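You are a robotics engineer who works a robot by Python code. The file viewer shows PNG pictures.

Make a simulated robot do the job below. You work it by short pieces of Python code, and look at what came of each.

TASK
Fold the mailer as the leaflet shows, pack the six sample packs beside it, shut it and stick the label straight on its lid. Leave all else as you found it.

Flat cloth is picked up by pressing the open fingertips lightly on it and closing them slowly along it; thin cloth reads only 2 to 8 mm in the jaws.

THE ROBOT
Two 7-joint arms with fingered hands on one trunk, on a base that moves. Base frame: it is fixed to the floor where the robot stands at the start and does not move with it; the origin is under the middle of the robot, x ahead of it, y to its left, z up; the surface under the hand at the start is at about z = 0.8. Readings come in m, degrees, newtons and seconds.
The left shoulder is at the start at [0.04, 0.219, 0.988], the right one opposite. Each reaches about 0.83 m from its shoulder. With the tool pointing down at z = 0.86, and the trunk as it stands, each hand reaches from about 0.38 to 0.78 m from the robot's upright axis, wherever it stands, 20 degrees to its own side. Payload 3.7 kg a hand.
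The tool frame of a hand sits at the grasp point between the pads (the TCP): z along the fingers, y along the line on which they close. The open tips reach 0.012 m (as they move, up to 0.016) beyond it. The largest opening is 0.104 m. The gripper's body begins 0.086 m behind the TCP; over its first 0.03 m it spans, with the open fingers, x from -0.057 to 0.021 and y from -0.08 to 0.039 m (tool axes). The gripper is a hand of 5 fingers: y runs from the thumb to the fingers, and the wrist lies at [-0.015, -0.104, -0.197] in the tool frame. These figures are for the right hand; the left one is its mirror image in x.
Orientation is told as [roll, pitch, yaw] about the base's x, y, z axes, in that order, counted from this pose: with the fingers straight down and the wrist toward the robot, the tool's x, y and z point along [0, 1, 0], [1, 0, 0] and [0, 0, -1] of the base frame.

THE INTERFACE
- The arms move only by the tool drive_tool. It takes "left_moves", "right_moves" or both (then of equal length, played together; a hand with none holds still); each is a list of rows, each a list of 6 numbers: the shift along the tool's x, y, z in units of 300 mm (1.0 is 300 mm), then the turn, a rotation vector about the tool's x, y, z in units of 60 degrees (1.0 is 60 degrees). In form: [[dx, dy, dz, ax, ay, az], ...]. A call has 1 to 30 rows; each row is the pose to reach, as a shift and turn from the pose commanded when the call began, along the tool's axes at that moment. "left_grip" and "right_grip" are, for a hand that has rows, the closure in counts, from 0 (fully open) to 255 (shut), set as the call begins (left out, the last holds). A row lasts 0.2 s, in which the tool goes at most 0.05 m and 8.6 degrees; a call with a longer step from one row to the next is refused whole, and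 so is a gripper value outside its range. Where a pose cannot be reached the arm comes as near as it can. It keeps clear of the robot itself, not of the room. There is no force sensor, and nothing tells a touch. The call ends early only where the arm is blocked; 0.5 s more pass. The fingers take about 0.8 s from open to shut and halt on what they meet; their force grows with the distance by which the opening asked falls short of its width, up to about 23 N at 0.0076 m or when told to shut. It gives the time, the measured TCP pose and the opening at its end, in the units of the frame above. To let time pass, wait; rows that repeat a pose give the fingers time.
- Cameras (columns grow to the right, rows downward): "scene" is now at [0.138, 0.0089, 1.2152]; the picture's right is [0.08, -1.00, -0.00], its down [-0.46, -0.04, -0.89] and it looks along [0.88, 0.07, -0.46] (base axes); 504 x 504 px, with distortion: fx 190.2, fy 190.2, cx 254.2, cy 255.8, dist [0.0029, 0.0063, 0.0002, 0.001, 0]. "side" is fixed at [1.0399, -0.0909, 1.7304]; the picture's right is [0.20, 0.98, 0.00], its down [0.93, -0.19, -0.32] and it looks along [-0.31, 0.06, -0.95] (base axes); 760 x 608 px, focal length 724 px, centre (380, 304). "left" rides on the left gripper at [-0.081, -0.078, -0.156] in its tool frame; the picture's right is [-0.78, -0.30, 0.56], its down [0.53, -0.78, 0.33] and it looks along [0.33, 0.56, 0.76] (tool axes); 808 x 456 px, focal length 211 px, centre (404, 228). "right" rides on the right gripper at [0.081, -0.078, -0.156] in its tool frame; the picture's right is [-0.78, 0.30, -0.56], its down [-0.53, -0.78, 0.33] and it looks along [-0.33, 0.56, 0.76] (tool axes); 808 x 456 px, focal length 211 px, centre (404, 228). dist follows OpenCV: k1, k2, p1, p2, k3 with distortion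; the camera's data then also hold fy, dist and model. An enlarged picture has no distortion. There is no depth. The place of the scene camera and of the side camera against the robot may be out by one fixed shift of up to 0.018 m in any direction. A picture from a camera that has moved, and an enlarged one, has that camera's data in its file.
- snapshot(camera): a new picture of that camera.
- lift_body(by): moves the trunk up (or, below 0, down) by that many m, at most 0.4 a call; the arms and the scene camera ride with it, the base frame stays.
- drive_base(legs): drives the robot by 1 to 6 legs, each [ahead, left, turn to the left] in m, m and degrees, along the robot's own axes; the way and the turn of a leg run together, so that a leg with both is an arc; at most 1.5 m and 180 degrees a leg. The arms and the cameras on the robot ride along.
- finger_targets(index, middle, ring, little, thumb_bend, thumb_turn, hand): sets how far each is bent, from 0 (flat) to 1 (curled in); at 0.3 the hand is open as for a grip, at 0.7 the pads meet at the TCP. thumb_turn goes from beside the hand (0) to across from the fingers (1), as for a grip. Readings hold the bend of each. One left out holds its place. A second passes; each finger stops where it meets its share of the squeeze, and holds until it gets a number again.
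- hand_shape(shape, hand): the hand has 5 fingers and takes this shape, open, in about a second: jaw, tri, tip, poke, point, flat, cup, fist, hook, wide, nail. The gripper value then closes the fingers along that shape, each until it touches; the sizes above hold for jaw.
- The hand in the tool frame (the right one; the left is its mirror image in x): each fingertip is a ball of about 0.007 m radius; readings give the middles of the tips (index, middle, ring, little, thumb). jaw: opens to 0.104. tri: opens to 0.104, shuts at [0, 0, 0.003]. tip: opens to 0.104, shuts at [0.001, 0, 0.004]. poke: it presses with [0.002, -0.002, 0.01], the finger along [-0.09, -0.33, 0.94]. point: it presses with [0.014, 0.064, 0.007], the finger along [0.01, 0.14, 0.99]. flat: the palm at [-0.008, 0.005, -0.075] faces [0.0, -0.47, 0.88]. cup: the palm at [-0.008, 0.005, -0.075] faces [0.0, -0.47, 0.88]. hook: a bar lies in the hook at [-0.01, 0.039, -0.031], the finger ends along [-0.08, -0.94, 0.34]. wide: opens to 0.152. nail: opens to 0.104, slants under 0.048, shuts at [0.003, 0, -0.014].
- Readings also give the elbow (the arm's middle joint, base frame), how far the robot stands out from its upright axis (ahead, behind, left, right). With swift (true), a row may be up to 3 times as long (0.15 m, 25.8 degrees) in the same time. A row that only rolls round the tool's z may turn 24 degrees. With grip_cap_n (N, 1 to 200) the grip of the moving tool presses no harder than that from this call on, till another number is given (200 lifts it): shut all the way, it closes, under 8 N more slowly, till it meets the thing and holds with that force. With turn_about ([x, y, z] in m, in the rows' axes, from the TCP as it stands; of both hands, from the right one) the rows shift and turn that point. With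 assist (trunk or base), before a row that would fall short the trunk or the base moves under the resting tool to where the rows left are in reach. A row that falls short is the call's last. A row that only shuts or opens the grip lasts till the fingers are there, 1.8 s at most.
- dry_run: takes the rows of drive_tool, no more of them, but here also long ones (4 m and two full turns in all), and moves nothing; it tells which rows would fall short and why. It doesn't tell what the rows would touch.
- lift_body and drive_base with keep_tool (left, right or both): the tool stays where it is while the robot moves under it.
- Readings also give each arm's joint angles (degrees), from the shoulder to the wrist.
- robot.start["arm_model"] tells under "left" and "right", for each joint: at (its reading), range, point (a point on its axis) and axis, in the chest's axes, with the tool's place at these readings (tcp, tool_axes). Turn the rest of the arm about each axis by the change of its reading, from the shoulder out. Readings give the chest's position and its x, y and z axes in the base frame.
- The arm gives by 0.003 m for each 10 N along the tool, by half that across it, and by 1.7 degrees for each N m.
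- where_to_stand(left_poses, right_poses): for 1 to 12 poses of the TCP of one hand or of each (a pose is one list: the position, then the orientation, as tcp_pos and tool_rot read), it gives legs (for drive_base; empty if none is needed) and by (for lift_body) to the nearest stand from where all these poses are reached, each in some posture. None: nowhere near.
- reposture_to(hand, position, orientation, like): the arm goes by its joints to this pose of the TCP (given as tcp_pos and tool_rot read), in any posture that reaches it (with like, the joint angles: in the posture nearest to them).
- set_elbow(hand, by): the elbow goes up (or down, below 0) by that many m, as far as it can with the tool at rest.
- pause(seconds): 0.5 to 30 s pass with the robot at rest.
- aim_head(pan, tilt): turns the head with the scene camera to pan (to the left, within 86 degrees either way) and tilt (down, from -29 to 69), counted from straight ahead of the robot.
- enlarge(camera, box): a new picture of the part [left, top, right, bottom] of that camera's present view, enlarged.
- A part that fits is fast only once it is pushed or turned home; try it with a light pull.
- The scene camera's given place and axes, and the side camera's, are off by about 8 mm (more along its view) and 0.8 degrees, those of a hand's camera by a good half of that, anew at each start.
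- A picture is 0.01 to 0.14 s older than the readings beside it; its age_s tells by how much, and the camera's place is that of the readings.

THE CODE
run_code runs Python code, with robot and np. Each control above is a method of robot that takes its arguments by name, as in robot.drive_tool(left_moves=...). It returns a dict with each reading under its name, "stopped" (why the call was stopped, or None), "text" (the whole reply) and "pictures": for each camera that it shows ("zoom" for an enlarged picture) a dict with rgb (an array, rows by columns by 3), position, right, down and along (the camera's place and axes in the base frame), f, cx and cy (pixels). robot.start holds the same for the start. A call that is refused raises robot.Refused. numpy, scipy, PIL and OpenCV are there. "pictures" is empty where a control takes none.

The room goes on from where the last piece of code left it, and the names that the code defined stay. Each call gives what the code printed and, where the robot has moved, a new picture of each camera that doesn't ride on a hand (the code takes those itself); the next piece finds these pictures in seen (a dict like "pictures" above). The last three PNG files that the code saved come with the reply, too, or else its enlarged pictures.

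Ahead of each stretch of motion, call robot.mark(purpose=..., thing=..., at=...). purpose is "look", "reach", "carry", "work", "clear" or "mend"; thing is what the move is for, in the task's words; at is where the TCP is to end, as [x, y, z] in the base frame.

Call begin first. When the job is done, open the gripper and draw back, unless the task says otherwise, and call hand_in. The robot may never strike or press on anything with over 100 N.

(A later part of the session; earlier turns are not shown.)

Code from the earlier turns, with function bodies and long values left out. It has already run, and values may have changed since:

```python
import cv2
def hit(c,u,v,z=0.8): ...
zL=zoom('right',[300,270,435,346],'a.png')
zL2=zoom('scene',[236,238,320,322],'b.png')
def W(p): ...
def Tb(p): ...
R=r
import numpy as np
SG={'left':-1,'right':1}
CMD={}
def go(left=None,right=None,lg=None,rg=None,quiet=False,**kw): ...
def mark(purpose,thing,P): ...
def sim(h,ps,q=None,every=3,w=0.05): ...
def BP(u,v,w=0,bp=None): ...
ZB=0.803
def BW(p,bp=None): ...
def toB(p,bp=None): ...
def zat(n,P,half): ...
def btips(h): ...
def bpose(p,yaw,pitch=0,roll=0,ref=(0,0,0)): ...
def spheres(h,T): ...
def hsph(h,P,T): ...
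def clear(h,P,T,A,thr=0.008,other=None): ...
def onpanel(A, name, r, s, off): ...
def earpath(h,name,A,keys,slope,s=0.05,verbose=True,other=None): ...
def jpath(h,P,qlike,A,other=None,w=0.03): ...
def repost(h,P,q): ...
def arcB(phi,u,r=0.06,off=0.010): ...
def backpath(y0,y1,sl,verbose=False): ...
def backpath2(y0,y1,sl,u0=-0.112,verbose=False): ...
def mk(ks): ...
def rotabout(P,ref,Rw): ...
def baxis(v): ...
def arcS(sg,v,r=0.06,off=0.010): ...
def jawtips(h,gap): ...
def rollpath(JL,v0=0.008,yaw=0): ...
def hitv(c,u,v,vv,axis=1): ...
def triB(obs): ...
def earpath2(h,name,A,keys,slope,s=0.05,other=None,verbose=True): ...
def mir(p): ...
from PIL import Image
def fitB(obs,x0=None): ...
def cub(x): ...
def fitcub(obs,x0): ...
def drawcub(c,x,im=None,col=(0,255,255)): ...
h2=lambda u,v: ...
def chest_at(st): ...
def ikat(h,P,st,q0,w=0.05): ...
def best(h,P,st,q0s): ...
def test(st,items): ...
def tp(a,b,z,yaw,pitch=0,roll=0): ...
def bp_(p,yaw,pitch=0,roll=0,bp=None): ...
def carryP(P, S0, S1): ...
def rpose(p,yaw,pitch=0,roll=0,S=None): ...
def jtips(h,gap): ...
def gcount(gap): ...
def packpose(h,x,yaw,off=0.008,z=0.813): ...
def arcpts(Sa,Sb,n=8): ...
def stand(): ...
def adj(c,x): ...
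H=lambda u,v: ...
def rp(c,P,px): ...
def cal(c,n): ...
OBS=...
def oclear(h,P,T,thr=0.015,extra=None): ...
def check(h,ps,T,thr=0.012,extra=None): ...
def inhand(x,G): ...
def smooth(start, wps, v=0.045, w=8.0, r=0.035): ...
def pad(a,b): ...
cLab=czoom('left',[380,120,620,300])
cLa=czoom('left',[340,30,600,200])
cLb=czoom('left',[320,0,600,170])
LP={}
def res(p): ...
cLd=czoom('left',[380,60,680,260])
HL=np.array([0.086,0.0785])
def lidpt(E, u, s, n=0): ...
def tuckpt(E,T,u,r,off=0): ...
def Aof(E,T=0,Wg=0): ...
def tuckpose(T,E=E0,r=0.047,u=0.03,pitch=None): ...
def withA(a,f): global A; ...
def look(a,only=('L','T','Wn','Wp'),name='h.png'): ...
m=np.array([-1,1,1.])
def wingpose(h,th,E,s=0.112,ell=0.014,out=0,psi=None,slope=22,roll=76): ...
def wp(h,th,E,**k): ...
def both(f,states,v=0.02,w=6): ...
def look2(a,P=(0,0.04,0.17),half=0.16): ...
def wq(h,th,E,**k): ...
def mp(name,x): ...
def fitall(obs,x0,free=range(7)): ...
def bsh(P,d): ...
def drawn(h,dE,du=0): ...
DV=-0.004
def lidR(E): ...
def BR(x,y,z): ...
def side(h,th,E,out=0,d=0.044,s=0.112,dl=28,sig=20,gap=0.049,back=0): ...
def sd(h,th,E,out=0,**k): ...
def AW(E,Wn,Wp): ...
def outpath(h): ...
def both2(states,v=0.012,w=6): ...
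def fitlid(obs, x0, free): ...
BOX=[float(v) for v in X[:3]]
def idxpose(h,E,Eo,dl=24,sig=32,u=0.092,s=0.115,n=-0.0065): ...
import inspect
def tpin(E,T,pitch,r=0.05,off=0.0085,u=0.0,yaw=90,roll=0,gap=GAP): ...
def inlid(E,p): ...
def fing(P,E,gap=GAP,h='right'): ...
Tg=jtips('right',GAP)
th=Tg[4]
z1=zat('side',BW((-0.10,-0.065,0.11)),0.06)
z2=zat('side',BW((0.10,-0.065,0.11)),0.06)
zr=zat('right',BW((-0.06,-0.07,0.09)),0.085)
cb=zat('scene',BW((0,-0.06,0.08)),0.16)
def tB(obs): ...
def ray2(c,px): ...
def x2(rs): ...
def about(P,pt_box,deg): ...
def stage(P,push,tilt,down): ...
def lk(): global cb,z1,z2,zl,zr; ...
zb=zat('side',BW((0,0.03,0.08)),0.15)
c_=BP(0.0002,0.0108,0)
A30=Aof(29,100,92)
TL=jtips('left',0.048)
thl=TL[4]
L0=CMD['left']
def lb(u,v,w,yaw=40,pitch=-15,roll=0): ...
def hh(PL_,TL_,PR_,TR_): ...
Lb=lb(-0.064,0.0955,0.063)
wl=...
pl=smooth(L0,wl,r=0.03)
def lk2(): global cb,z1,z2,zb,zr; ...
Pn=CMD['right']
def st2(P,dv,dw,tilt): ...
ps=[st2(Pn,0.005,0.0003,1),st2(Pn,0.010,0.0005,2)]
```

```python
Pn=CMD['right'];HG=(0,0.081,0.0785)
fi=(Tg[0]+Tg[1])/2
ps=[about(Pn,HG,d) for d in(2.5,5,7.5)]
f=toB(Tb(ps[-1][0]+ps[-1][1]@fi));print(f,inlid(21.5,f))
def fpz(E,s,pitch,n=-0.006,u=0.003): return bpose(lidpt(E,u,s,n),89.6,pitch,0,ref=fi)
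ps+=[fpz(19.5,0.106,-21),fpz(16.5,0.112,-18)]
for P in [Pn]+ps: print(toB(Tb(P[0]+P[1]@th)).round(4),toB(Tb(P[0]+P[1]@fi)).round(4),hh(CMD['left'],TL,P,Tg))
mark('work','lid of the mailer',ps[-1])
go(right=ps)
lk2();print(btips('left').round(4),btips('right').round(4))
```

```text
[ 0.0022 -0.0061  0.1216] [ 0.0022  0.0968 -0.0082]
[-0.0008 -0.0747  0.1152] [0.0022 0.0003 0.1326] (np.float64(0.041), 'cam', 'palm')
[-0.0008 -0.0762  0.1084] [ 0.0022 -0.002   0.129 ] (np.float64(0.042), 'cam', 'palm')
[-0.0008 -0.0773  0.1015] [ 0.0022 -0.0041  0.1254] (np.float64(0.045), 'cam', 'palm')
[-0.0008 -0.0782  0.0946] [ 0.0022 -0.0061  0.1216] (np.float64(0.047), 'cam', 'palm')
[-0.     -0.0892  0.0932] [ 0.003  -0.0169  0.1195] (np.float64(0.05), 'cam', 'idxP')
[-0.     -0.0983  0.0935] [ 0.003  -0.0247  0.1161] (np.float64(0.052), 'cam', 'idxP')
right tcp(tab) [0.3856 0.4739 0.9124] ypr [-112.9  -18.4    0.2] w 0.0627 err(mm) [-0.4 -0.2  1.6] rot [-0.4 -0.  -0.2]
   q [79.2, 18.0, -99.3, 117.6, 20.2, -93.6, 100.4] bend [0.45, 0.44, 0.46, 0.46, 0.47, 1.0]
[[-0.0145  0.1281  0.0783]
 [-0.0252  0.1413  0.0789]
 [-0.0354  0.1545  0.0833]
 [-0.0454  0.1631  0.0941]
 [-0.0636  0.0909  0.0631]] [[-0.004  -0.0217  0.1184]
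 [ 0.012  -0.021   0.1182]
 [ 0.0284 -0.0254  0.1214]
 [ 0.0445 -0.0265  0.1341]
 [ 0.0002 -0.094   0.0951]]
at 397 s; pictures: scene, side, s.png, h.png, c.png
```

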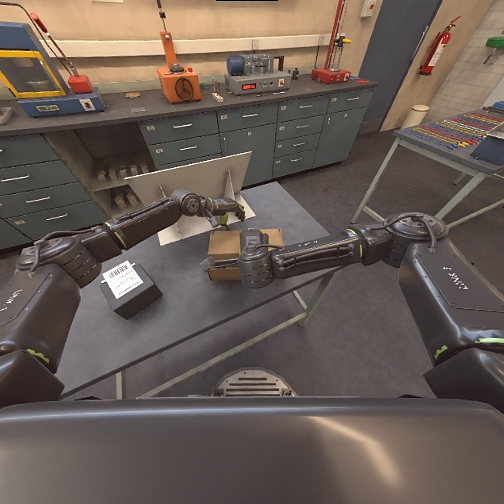

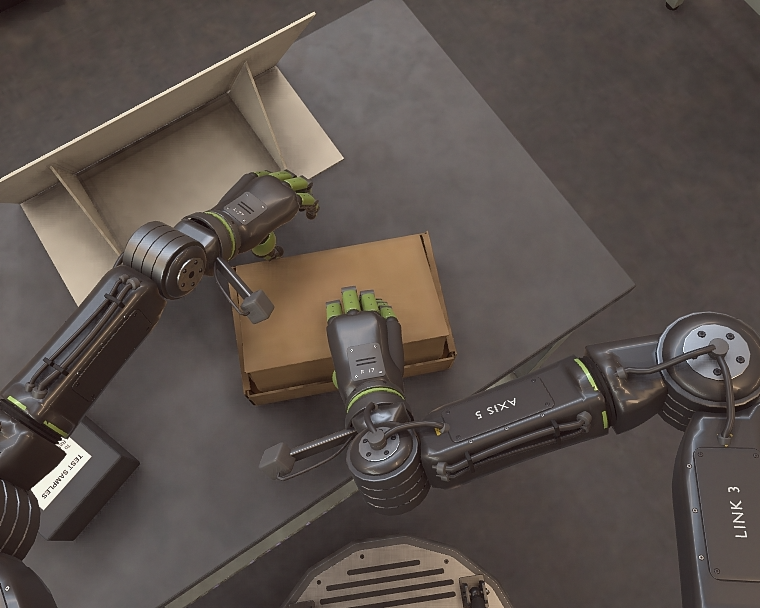

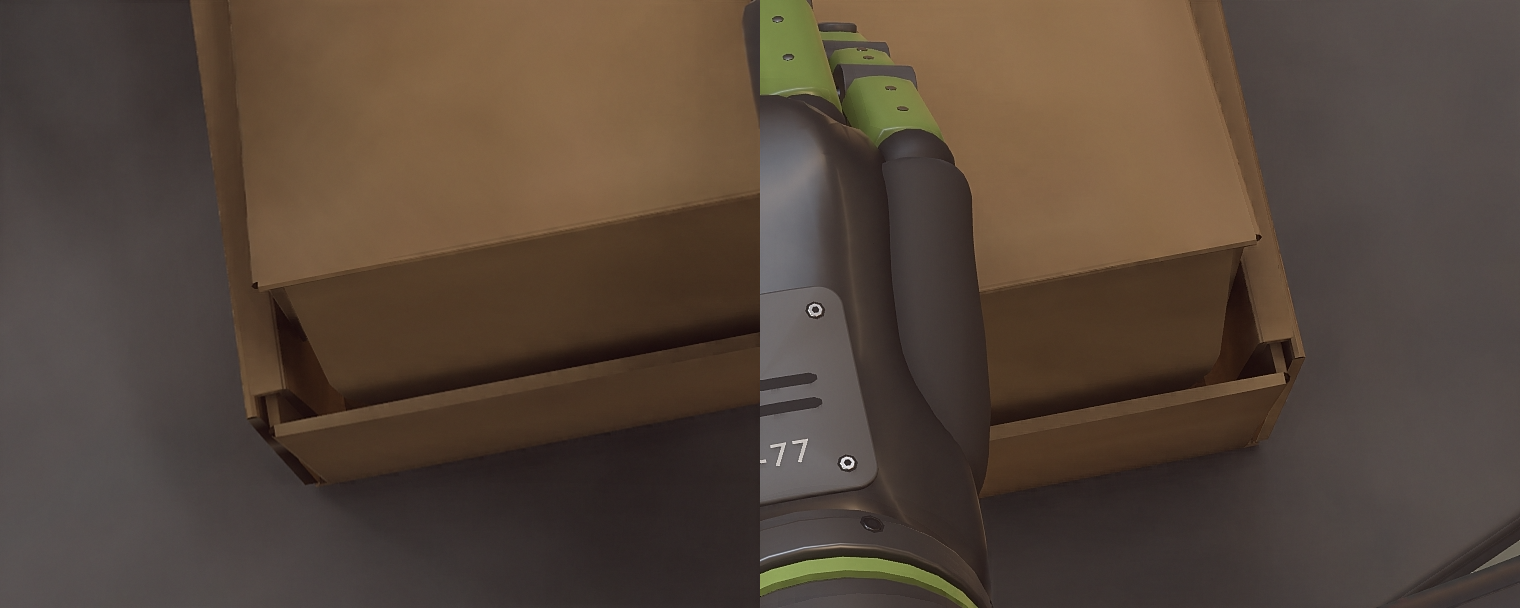

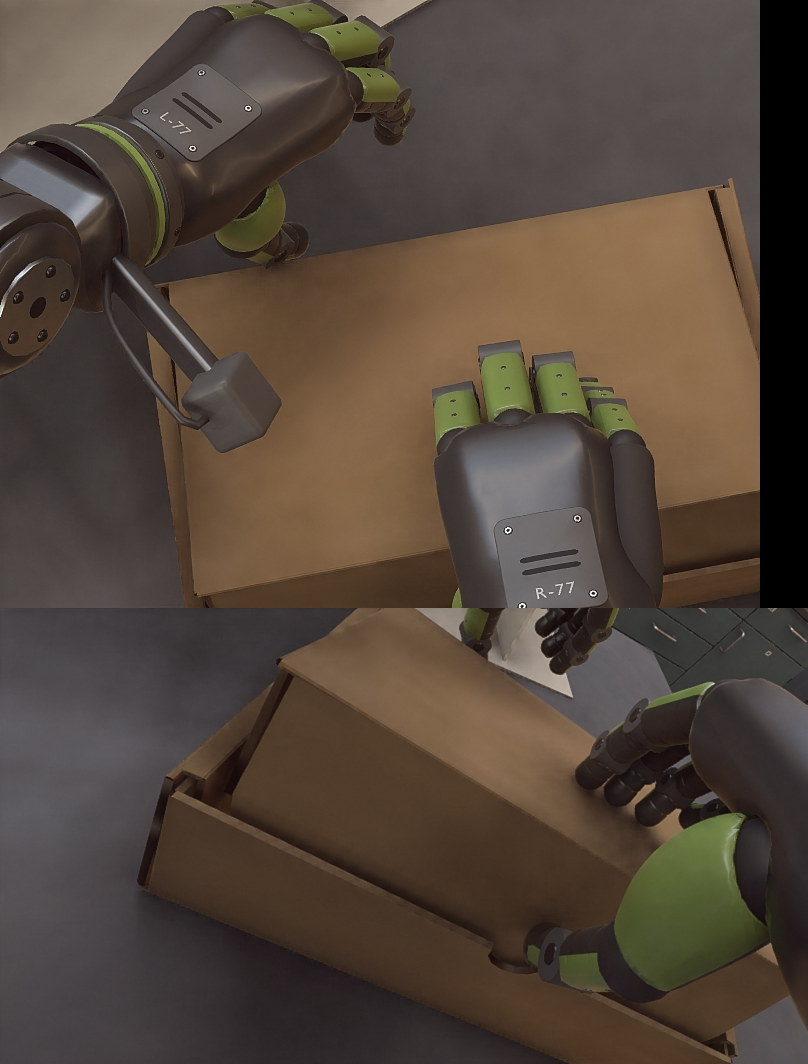

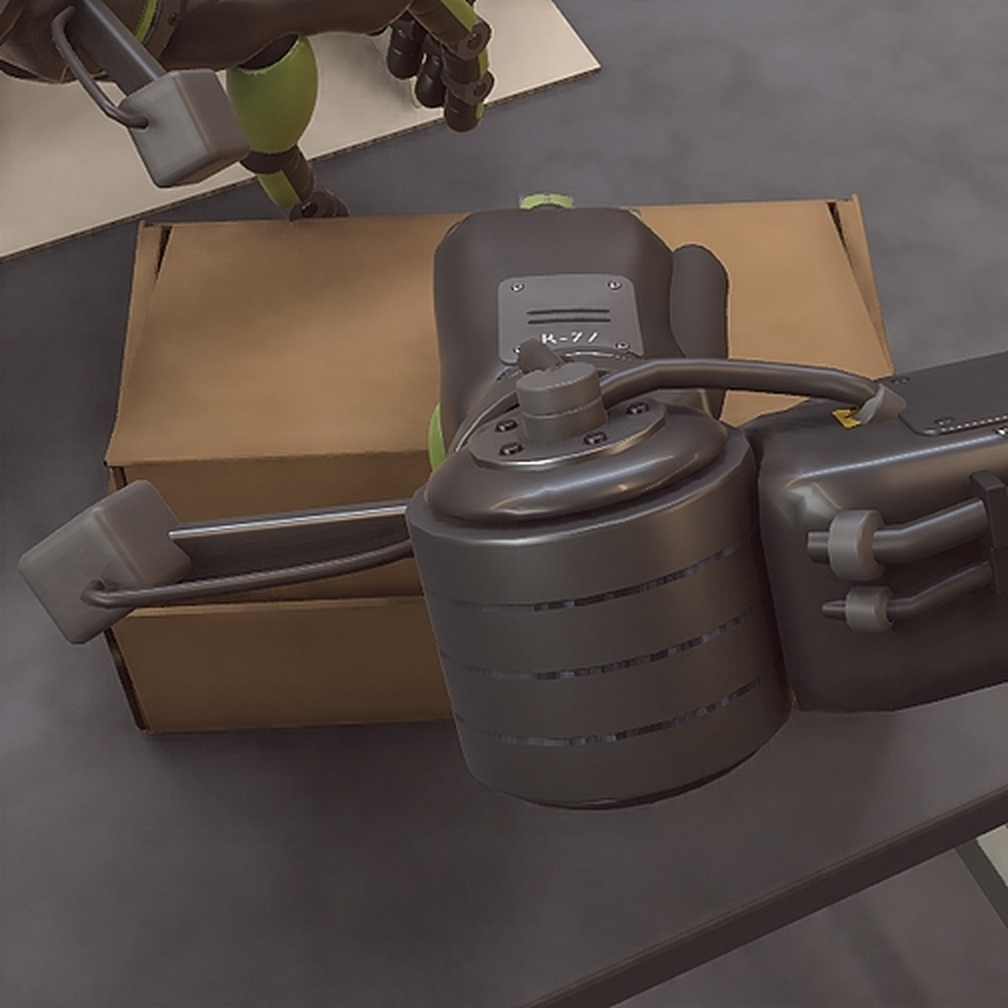

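```python
c_=BP(0.0005,-0.003,0);BOX[0],BOX[1]=c_[0],c_[1]
ps=[fpz(13,0.112,-15),fpz(9,0.113,-12),fpz(5.5,0.113,-10),fpz(2.5,0.113,-8.5),fpz(0,0.113,-8)]
for P in ps: print(toB(Tb(P[0]+P[1]@th)).round(4),toB(Tb(P[0]+P[1]@fi)).round(4),hh(CMD['left'],TL,P,Tg))
mark('work','lid of the mailer',ps[-1])
go(right=ps)
lk2();print(btips('left').round(4),btips('right').round(4))
```

```text
[-0.     -0.1015  0.0909] [ 0.003  -0.0268  0.1095] (np.float64(0.055), 'cam', 'idxP')
[-0.     -0.1052  0.0874] [ 0.003  -0.0297  0.1021] (np.float64(0.058), 'cam', 'palm')
[-0.     -0.1069  0.0832] [ 0.003  -0.0309  0.0953] (np.float64(0.06), 'cam', 'palm')
[-0.     -0.108   0.0793] [ 0.003  -0.0316  0.0894] (np.float64(0.062), 'cam', 'palm')
[-0.     -0.1084  0.0751] [ 0.003  -0.032   0.0845] (np.float64(0.064), 'cam', 'palm')
right tcp(tab) [0.3892 0.4873 0.8877] ypr [-112.2   -8.2    0. ] w 0.0617 err(mm) [-0.5  2.6  1.8] rot [-0.2  0.1  0.4]
   q [77.3, 18.7, -96.5, 114.6, 29.5, -89.9, 96.1] bend [0.47, 0.48, 0.46, 0.46, 0.45, 0.99]
[[-0.0154  0.1308  0.0785]
 [-0.0262  0.144   0.0791]
 [-0.0364  0.1572  0.0836]
 [-0.0464  0.1657  0.0944]
 [-0.0647  0.0955  0.0634]] [[-0.0046 -0.0345  0.0857]
 [ 0.0127 -0.0355  0.0862]
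 [ 0.0291 -0.0343  0.0902]
 [ 0.0452 -0.0329  0.1028]
 [ 0.0017 -0.1106  0.0757]]
at 398 s; pictures: scene, side, s.png, h.png, c.png
```

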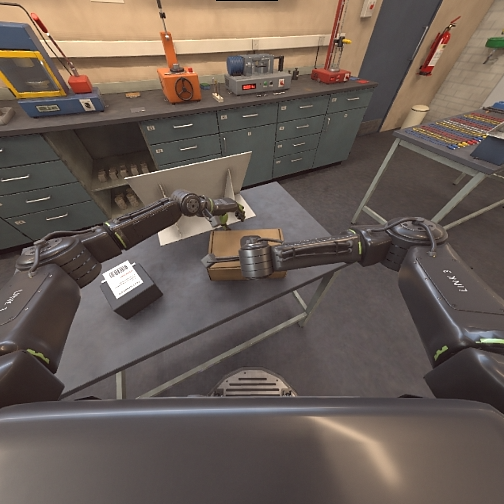

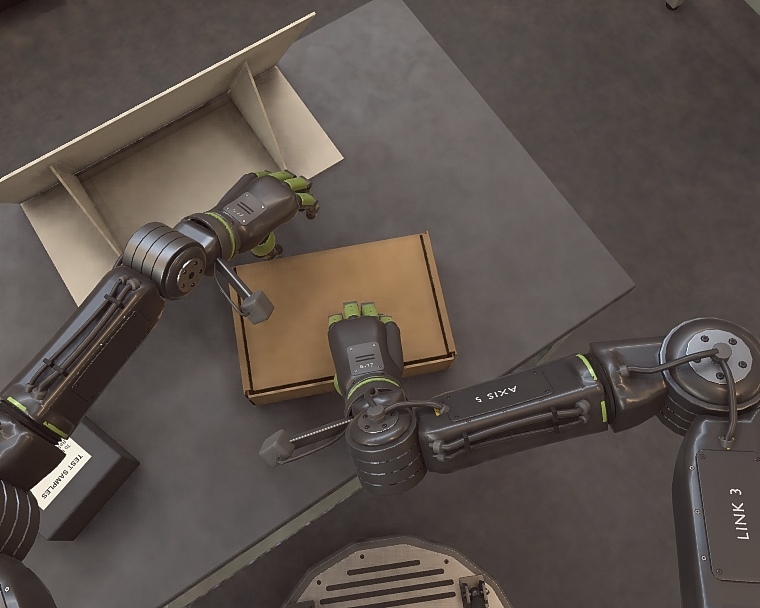

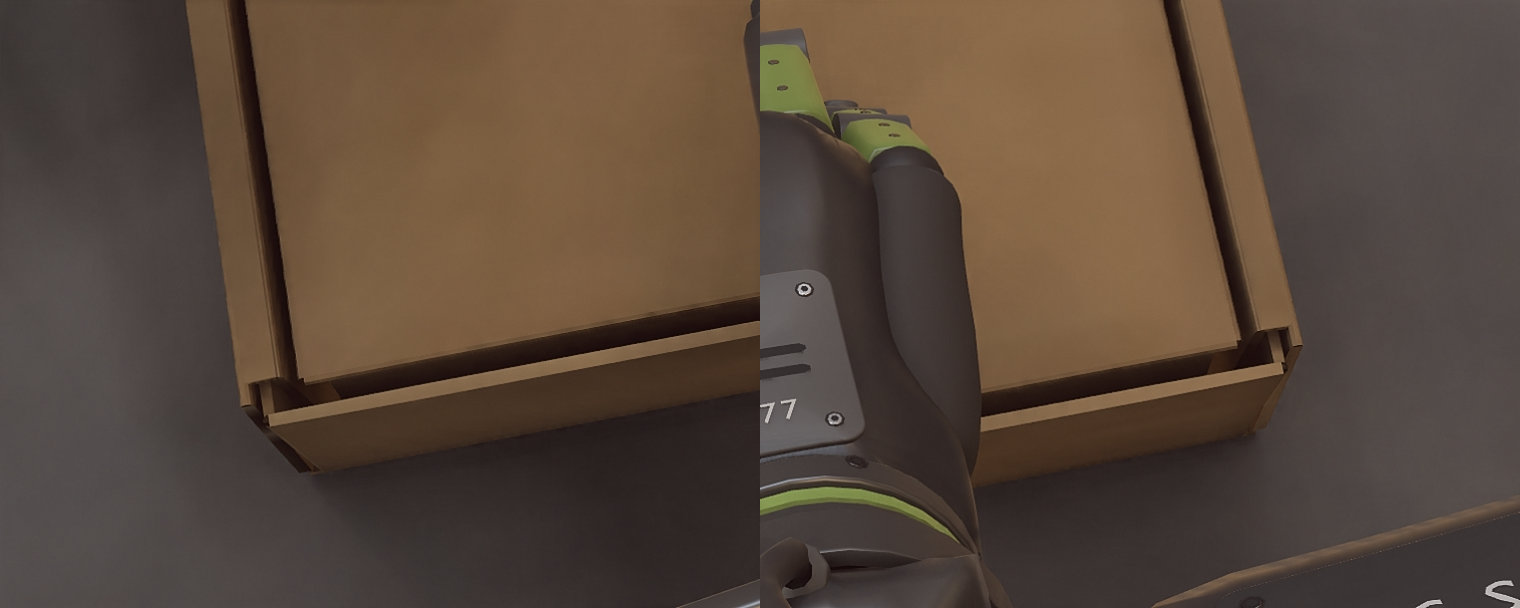

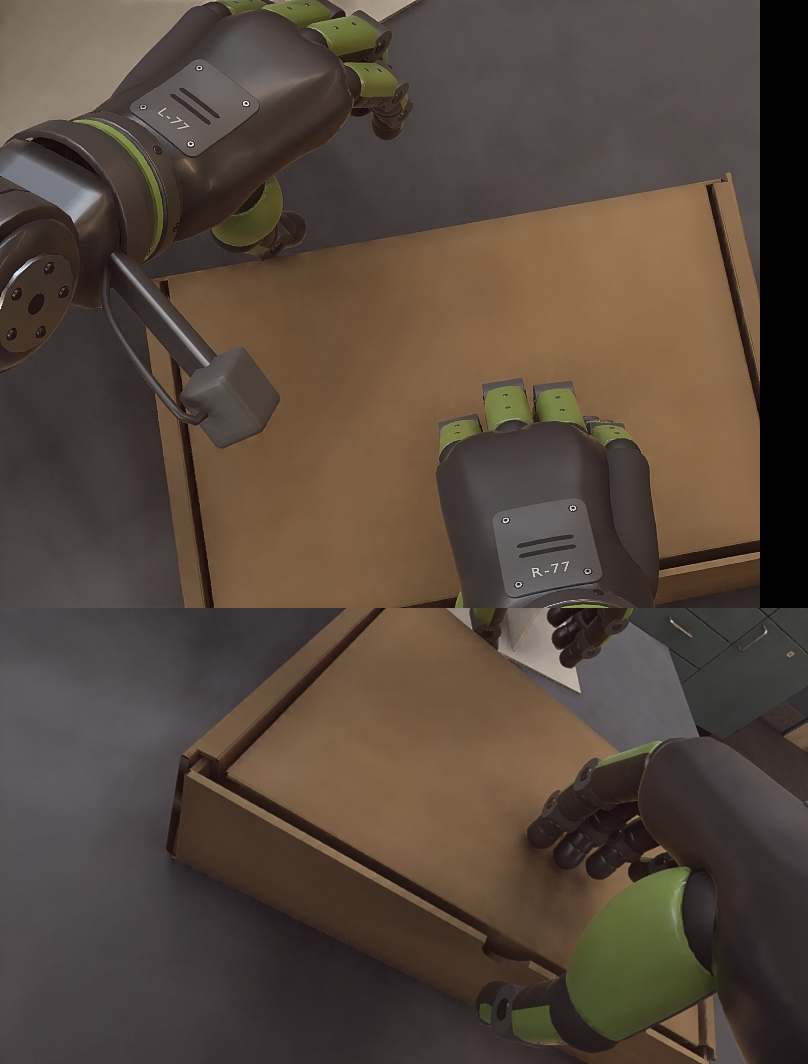

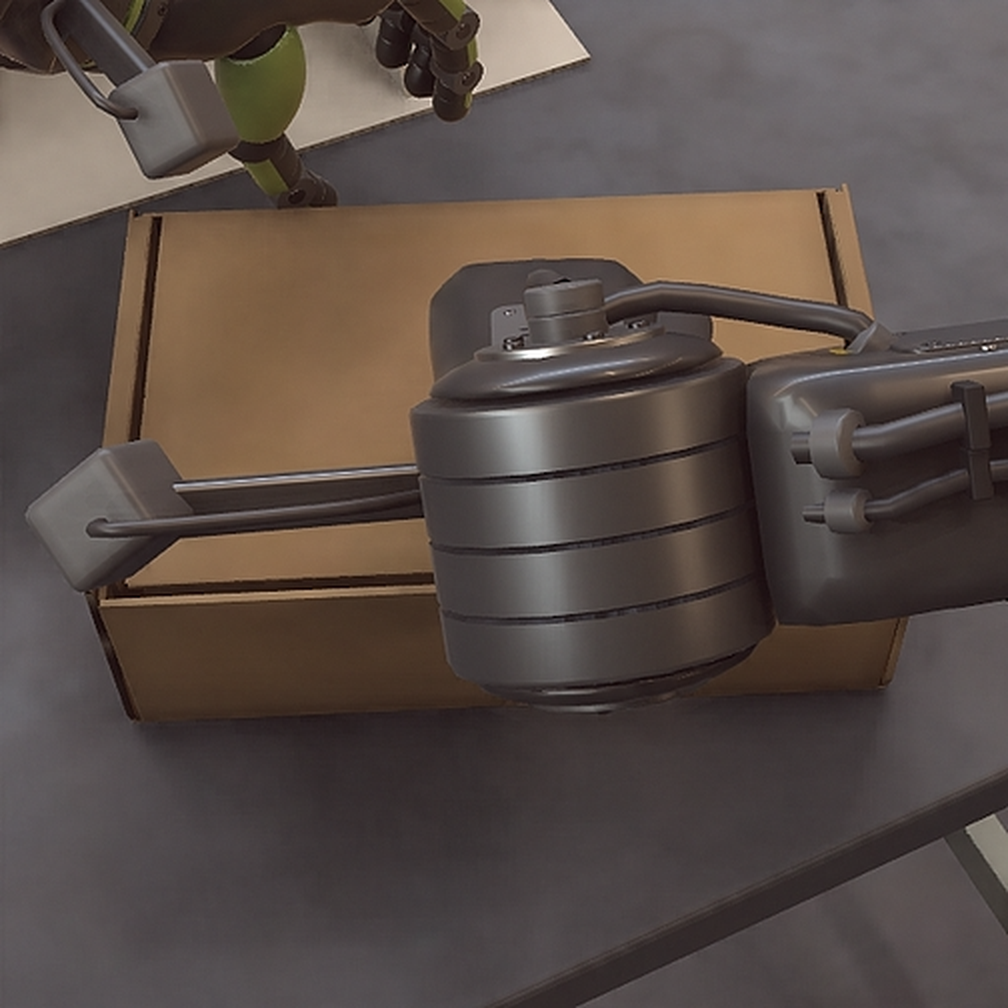

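```python
zs=zat('scene',W([0.755,0.375,0.86]),0.12);Image.fromarray(zs['rgb']).resize((1008,1008),Image.LANCZOS).save('c.png')
zd=zat('side',W([0.755,0.375,0.86]),0.12);Image.fromarray(zd['rgb']).save('s.png')
print(LP);print({k:np.array(v).round(3).tolist() for k,v in OBS.items()})
import glob,os
print(sorted(glob.glob('*.png'),key=os.path.getmtime)[-40:])
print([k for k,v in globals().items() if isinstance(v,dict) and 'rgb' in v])
```

```text
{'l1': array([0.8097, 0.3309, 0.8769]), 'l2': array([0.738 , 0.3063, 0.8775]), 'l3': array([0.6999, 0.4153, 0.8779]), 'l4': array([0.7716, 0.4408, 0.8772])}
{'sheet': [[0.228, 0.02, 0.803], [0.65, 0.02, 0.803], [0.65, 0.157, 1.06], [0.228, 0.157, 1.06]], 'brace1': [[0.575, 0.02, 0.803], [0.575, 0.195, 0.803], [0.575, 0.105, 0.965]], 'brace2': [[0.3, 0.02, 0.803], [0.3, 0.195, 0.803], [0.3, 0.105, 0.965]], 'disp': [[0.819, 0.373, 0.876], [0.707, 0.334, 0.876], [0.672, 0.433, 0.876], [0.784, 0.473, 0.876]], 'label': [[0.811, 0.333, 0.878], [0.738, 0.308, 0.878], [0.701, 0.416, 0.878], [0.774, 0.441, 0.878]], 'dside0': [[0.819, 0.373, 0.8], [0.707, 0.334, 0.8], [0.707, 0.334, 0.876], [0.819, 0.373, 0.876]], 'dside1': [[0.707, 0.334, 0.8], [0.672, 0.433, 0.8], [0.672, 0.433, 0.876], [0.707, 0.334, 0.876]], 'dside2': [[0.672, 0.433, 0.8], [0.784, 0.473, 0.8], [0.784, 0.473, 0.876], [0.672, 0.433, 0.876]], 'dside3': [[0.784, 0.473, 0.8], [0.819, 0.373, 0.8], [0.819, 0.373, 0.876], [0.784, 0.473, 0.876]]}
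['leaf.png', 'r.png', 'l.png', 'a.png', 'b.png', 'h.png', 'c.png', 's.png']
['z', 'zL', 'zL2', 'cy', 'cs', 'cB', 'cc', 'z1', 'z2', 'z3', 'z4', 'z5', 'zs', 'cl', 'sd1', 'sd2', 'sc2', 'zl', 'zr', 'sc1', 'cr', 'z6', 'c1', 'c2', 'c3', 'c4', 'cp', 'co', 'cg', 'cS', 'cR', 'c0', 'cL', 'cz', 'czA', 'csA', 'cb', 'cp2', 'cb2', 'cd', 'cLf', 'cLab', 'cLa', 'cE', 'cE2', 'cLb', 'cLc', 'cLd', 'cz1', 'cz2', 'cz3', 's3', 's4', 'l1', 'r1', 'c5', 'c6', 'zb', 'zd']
at 398 s; pictures: c.png, s.png
```

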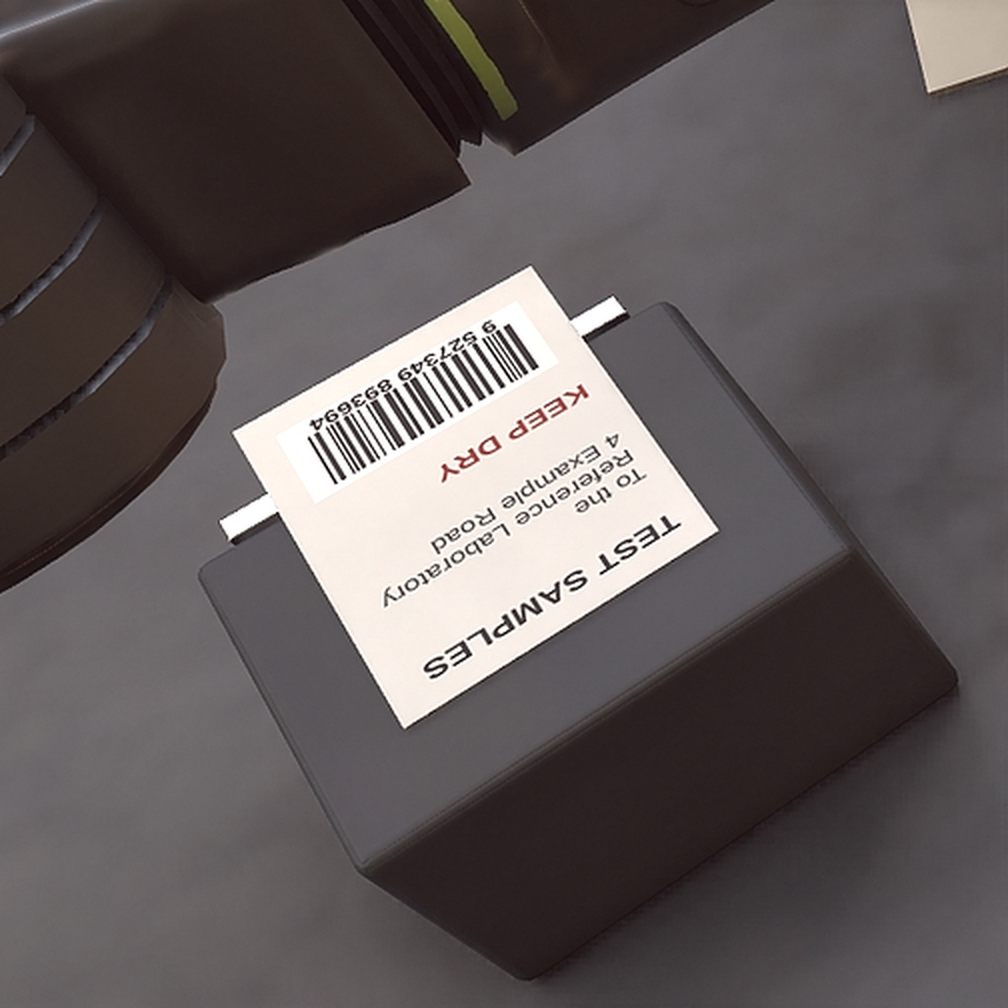

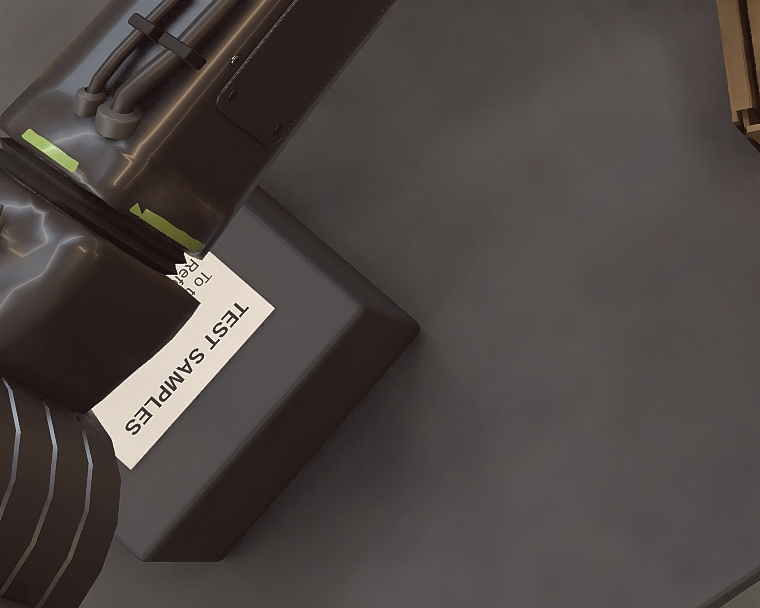

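```python
names=['z','zL','zL2','cy','cs','cB','cc','z3','z4','z5','sd1','sd2','sc2','sc1','z6','c1','c2','c4','cp','co','cg','cS','cR','c0','cL','cz','czA','csA','cp2','cb2','cd','cLf','cLab','cLa','cE','cE2','cLb','cLc','cLd','cz1','cz2','cz3','s3','s4','l1','r1','c5','c6']
tiles=[]
for n in names:
    im=cv2.resize(globals()[n]['rgb'],(200,160),interpolation=cv2.INTER_AREA).copy();cv2.putText(im,n,(3,14),0,0.5,(0,255,255),1);tiles.append(im)
Image.fromarray(np.vstack([np.hstack(tiles[i:i+8]) for i in range(0,48,8)])).save('a.png')
Image.open('leaf.png').save('b.png');print(Image.open('leaf.png').size)
```

```text
(504, 504)
at 398 s; pictures: a.png, b.png
```

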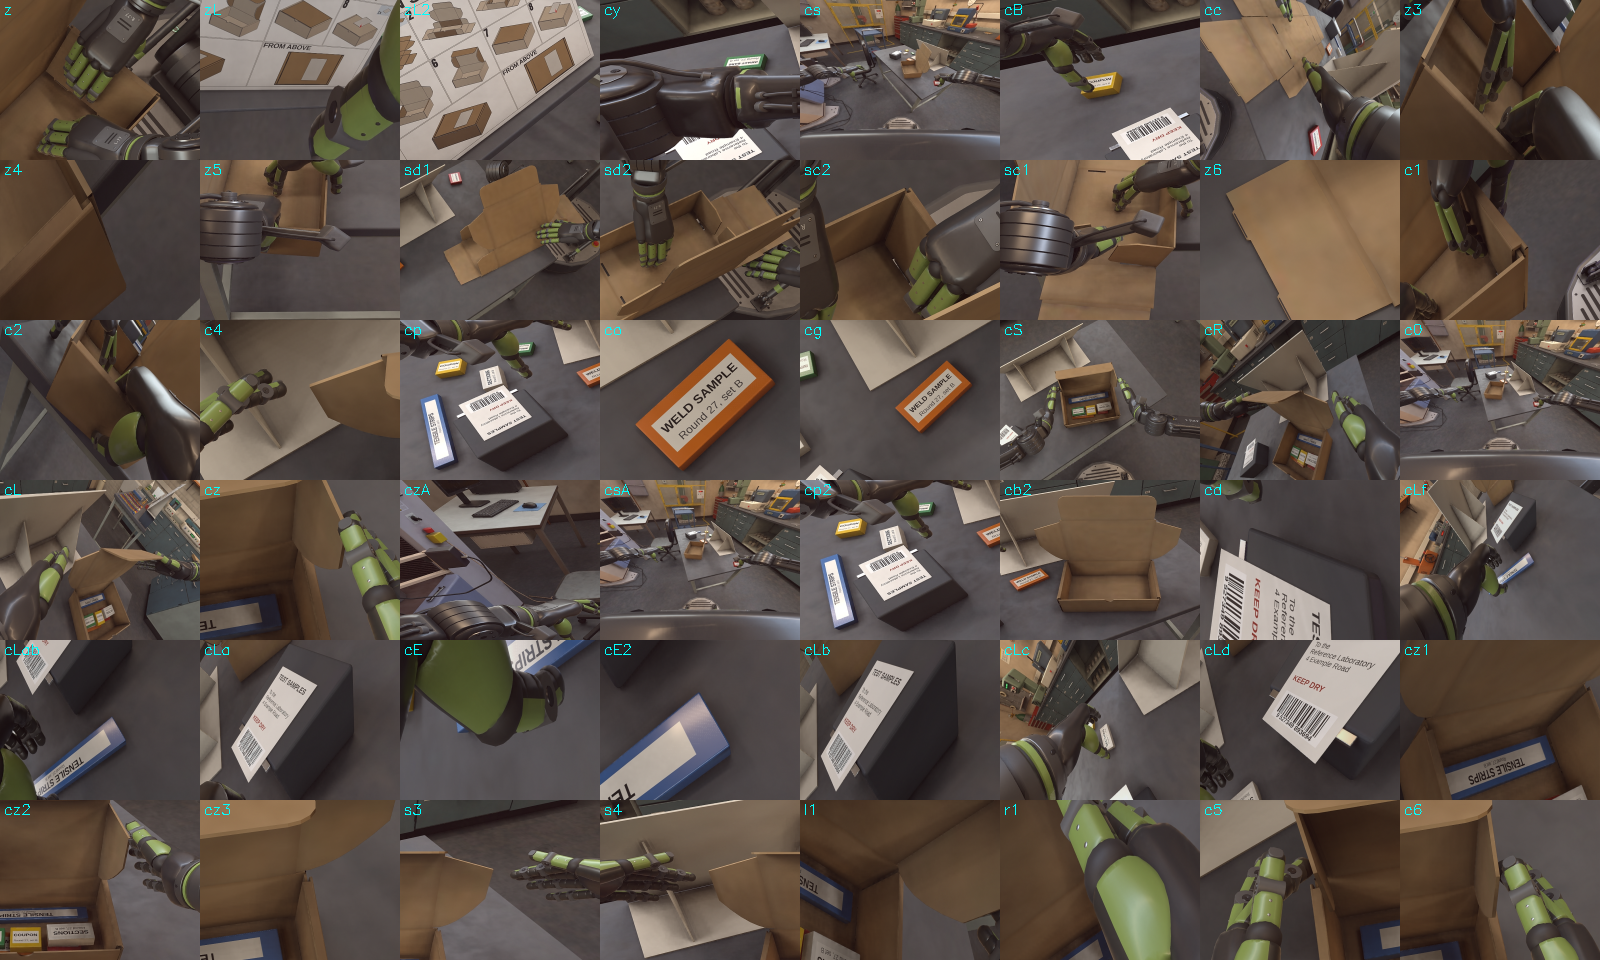

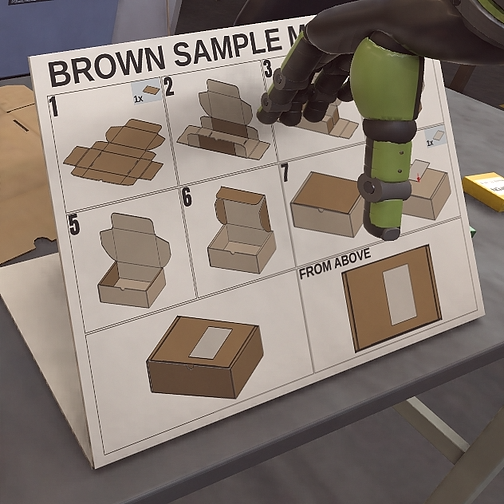

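```python
Image.fromarray(np.vstack([np.hstack([cLa['rgb'],cLb['rgb']]),np.hstack([cLd['rgb'],cLab['rgb']])])).save('a.png')
print(zL['rgb'].shape,zL2['rgb'].shape)
Image.fromarray(np.vstack([cv2.resize(zL['rgb'],None,fx=1.6,fy=1.6,interpolation=cv2.INTER_CUBIC),cv2.resize(zL2['rgb'],None,fx=1.6,fy=1.6,interpolation=cv2.INTER_CUBIC)])).save('b.png')
m=robot.start['arm_model']['left']
for j in m if isinstance(m,list) else m.items(): print(j)
for h in SG: print(h,R.get(h+'_joints') if isinstance(R,dict) else None)
print(R.keys())
```

```text
(456, 808, 3) (504, 504, 3)
Traceback (most recent call last):
  File "code186", line 4, in <module>
    Image.fromarray(np.vstack([cv2.resize(zL['rgb'],None,fx=1.6,fy=1.6,interpolation=cv2.INTER_CUBIC),cv2.resize(zL2['rgb'],None,fx=1.6,fy=1.6,interpolation=cv2.INTER_CUBIC)])).save('b.png')
                    ~~~~~~~~~^^^^^^^^^^^^^^^^^^^^^^^^^^^^^^^^^^^^^^^^^^^^^^^^^^^^^^^^^^^^^^^^^^^^^^^^^^^^^^^^^^^^^^^^^^^^^^^^^^^^^^^^^^^^^^^^^^^^^^^^^^^^^^^^^^^^^^^^^^^^^^^^^^
ValueError: all the input array dimensions except for the concatenation axis must match exactly, but along dimension 1, the array at index 0 has size 1293 and the array at index 1 has size 806
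at 398 s; pictures: a.png
```

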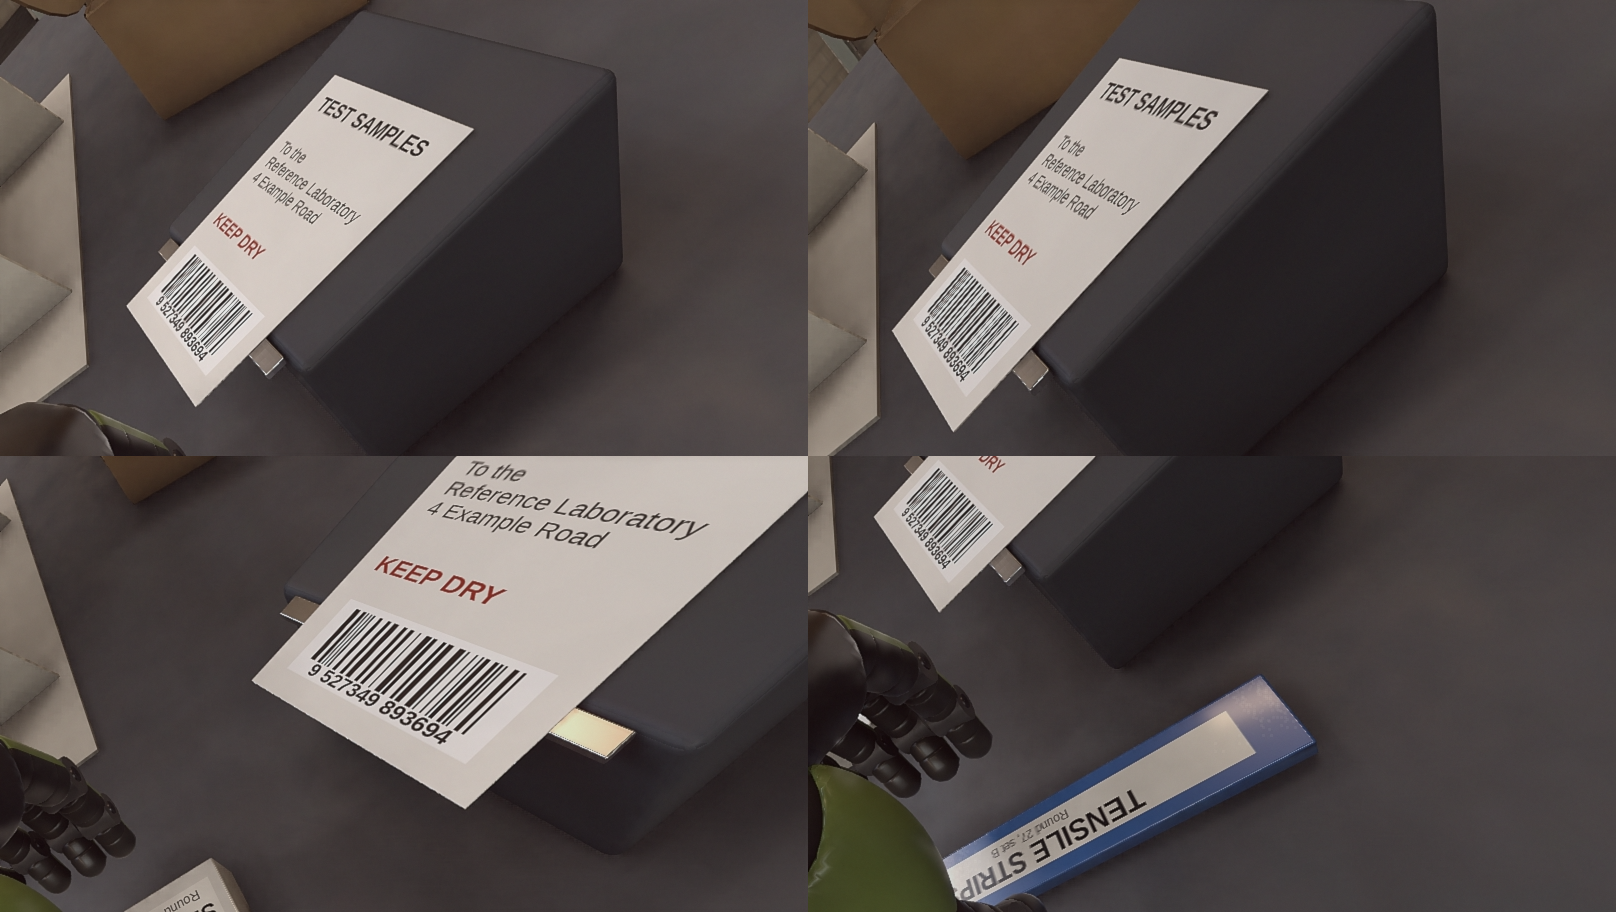

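```python
Image.fromarray(cv2.resize(zL['rgb'],None,fx=1.9,fy=1.9,interpolation=cv2.INTER_CUBIC)).save('a.png')
Image.fromarray(cv2.resize(zL2['rgb'],None,fx=2.4,fy=2.4,interpolation=cv2.INTER_CUBIC)).save('b.png')
m=robot.start['arm_model']['left']
print(m)
print(R.keys())
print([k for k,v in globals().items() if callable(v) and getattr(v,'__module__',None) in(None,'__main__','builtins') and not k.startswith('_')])
```

```text
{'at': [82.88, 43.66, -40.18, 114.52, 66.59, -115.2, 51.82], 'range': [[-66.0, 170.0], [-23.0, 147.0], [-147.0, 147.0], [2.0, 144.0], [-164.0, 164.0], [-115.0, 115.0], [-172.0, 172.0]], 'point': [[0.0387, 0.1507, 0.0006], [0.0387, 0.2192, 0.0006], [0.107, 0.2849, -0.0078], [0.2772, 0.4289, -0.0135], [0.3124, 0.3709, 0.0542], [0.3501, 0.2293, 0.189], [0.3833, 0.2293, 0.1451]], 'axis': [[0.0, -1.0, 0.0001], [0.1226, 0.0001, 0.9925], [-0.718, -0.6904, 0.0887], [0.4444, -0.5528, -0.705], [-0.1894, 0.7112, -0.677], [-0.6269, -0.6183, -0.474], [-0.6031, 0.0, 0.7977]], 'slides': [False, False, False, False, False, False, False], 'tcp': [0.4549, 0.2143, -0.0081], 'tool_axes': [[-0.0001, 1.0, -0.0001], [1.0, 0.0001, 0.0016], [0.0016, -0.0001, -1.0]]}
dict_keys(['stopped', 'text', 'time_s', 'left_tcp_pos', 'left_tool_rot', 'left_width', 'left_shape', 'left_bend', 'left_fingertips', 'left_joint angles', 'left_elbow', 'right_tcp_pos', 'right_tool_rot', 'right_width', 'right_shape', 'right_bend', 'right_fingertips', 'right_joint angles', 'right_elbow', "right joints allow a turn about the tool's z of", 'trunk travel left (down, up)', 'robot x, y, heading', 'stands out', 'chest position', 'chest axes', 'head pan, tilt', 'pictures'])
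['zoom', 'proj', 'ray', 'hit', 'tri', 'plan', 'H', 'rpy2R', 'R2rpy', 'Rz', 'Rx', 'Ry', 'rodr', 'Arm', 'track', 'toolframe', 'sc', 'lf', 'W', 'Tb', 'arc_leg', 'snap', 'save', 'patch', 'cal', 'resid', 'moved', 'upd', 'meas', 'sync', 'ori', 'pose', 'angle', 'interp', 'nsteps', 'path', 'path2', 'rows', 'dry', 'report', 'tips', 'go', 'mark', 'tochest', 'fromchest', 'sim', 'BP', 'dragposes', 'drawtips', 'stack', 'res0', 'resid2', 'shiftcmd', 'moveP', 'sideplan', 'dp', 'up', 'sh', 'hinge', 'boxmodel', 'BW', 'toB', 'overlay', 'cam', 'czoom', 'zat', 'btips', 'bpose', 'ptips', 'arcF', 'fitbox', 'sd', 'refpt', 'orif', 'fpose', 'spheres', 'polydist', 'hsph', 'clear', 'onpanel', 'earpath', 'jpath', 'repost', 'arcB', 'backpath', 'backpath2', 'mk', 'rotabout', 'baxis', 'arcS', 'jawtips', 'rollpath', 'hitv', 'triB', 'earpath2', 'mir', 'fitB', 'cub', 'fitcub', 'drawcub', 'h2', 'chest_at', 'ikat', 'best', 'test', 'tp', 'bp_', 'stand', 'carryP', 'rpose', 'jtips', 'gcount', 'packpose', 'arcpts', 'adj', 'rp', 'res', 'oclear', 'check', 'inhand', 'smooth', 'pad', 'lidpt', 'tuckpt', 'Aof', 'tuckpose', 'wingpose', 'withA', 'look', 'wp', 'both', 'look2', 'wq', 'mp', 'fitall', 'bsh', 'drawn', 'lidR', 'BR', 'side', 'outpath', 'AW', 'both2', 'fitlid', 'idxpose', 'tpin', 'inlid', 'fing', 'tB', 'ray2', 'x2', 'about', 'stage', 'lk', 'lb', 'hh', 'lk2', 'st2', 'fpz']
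at 398 s; pictures: a.png, b.png
```

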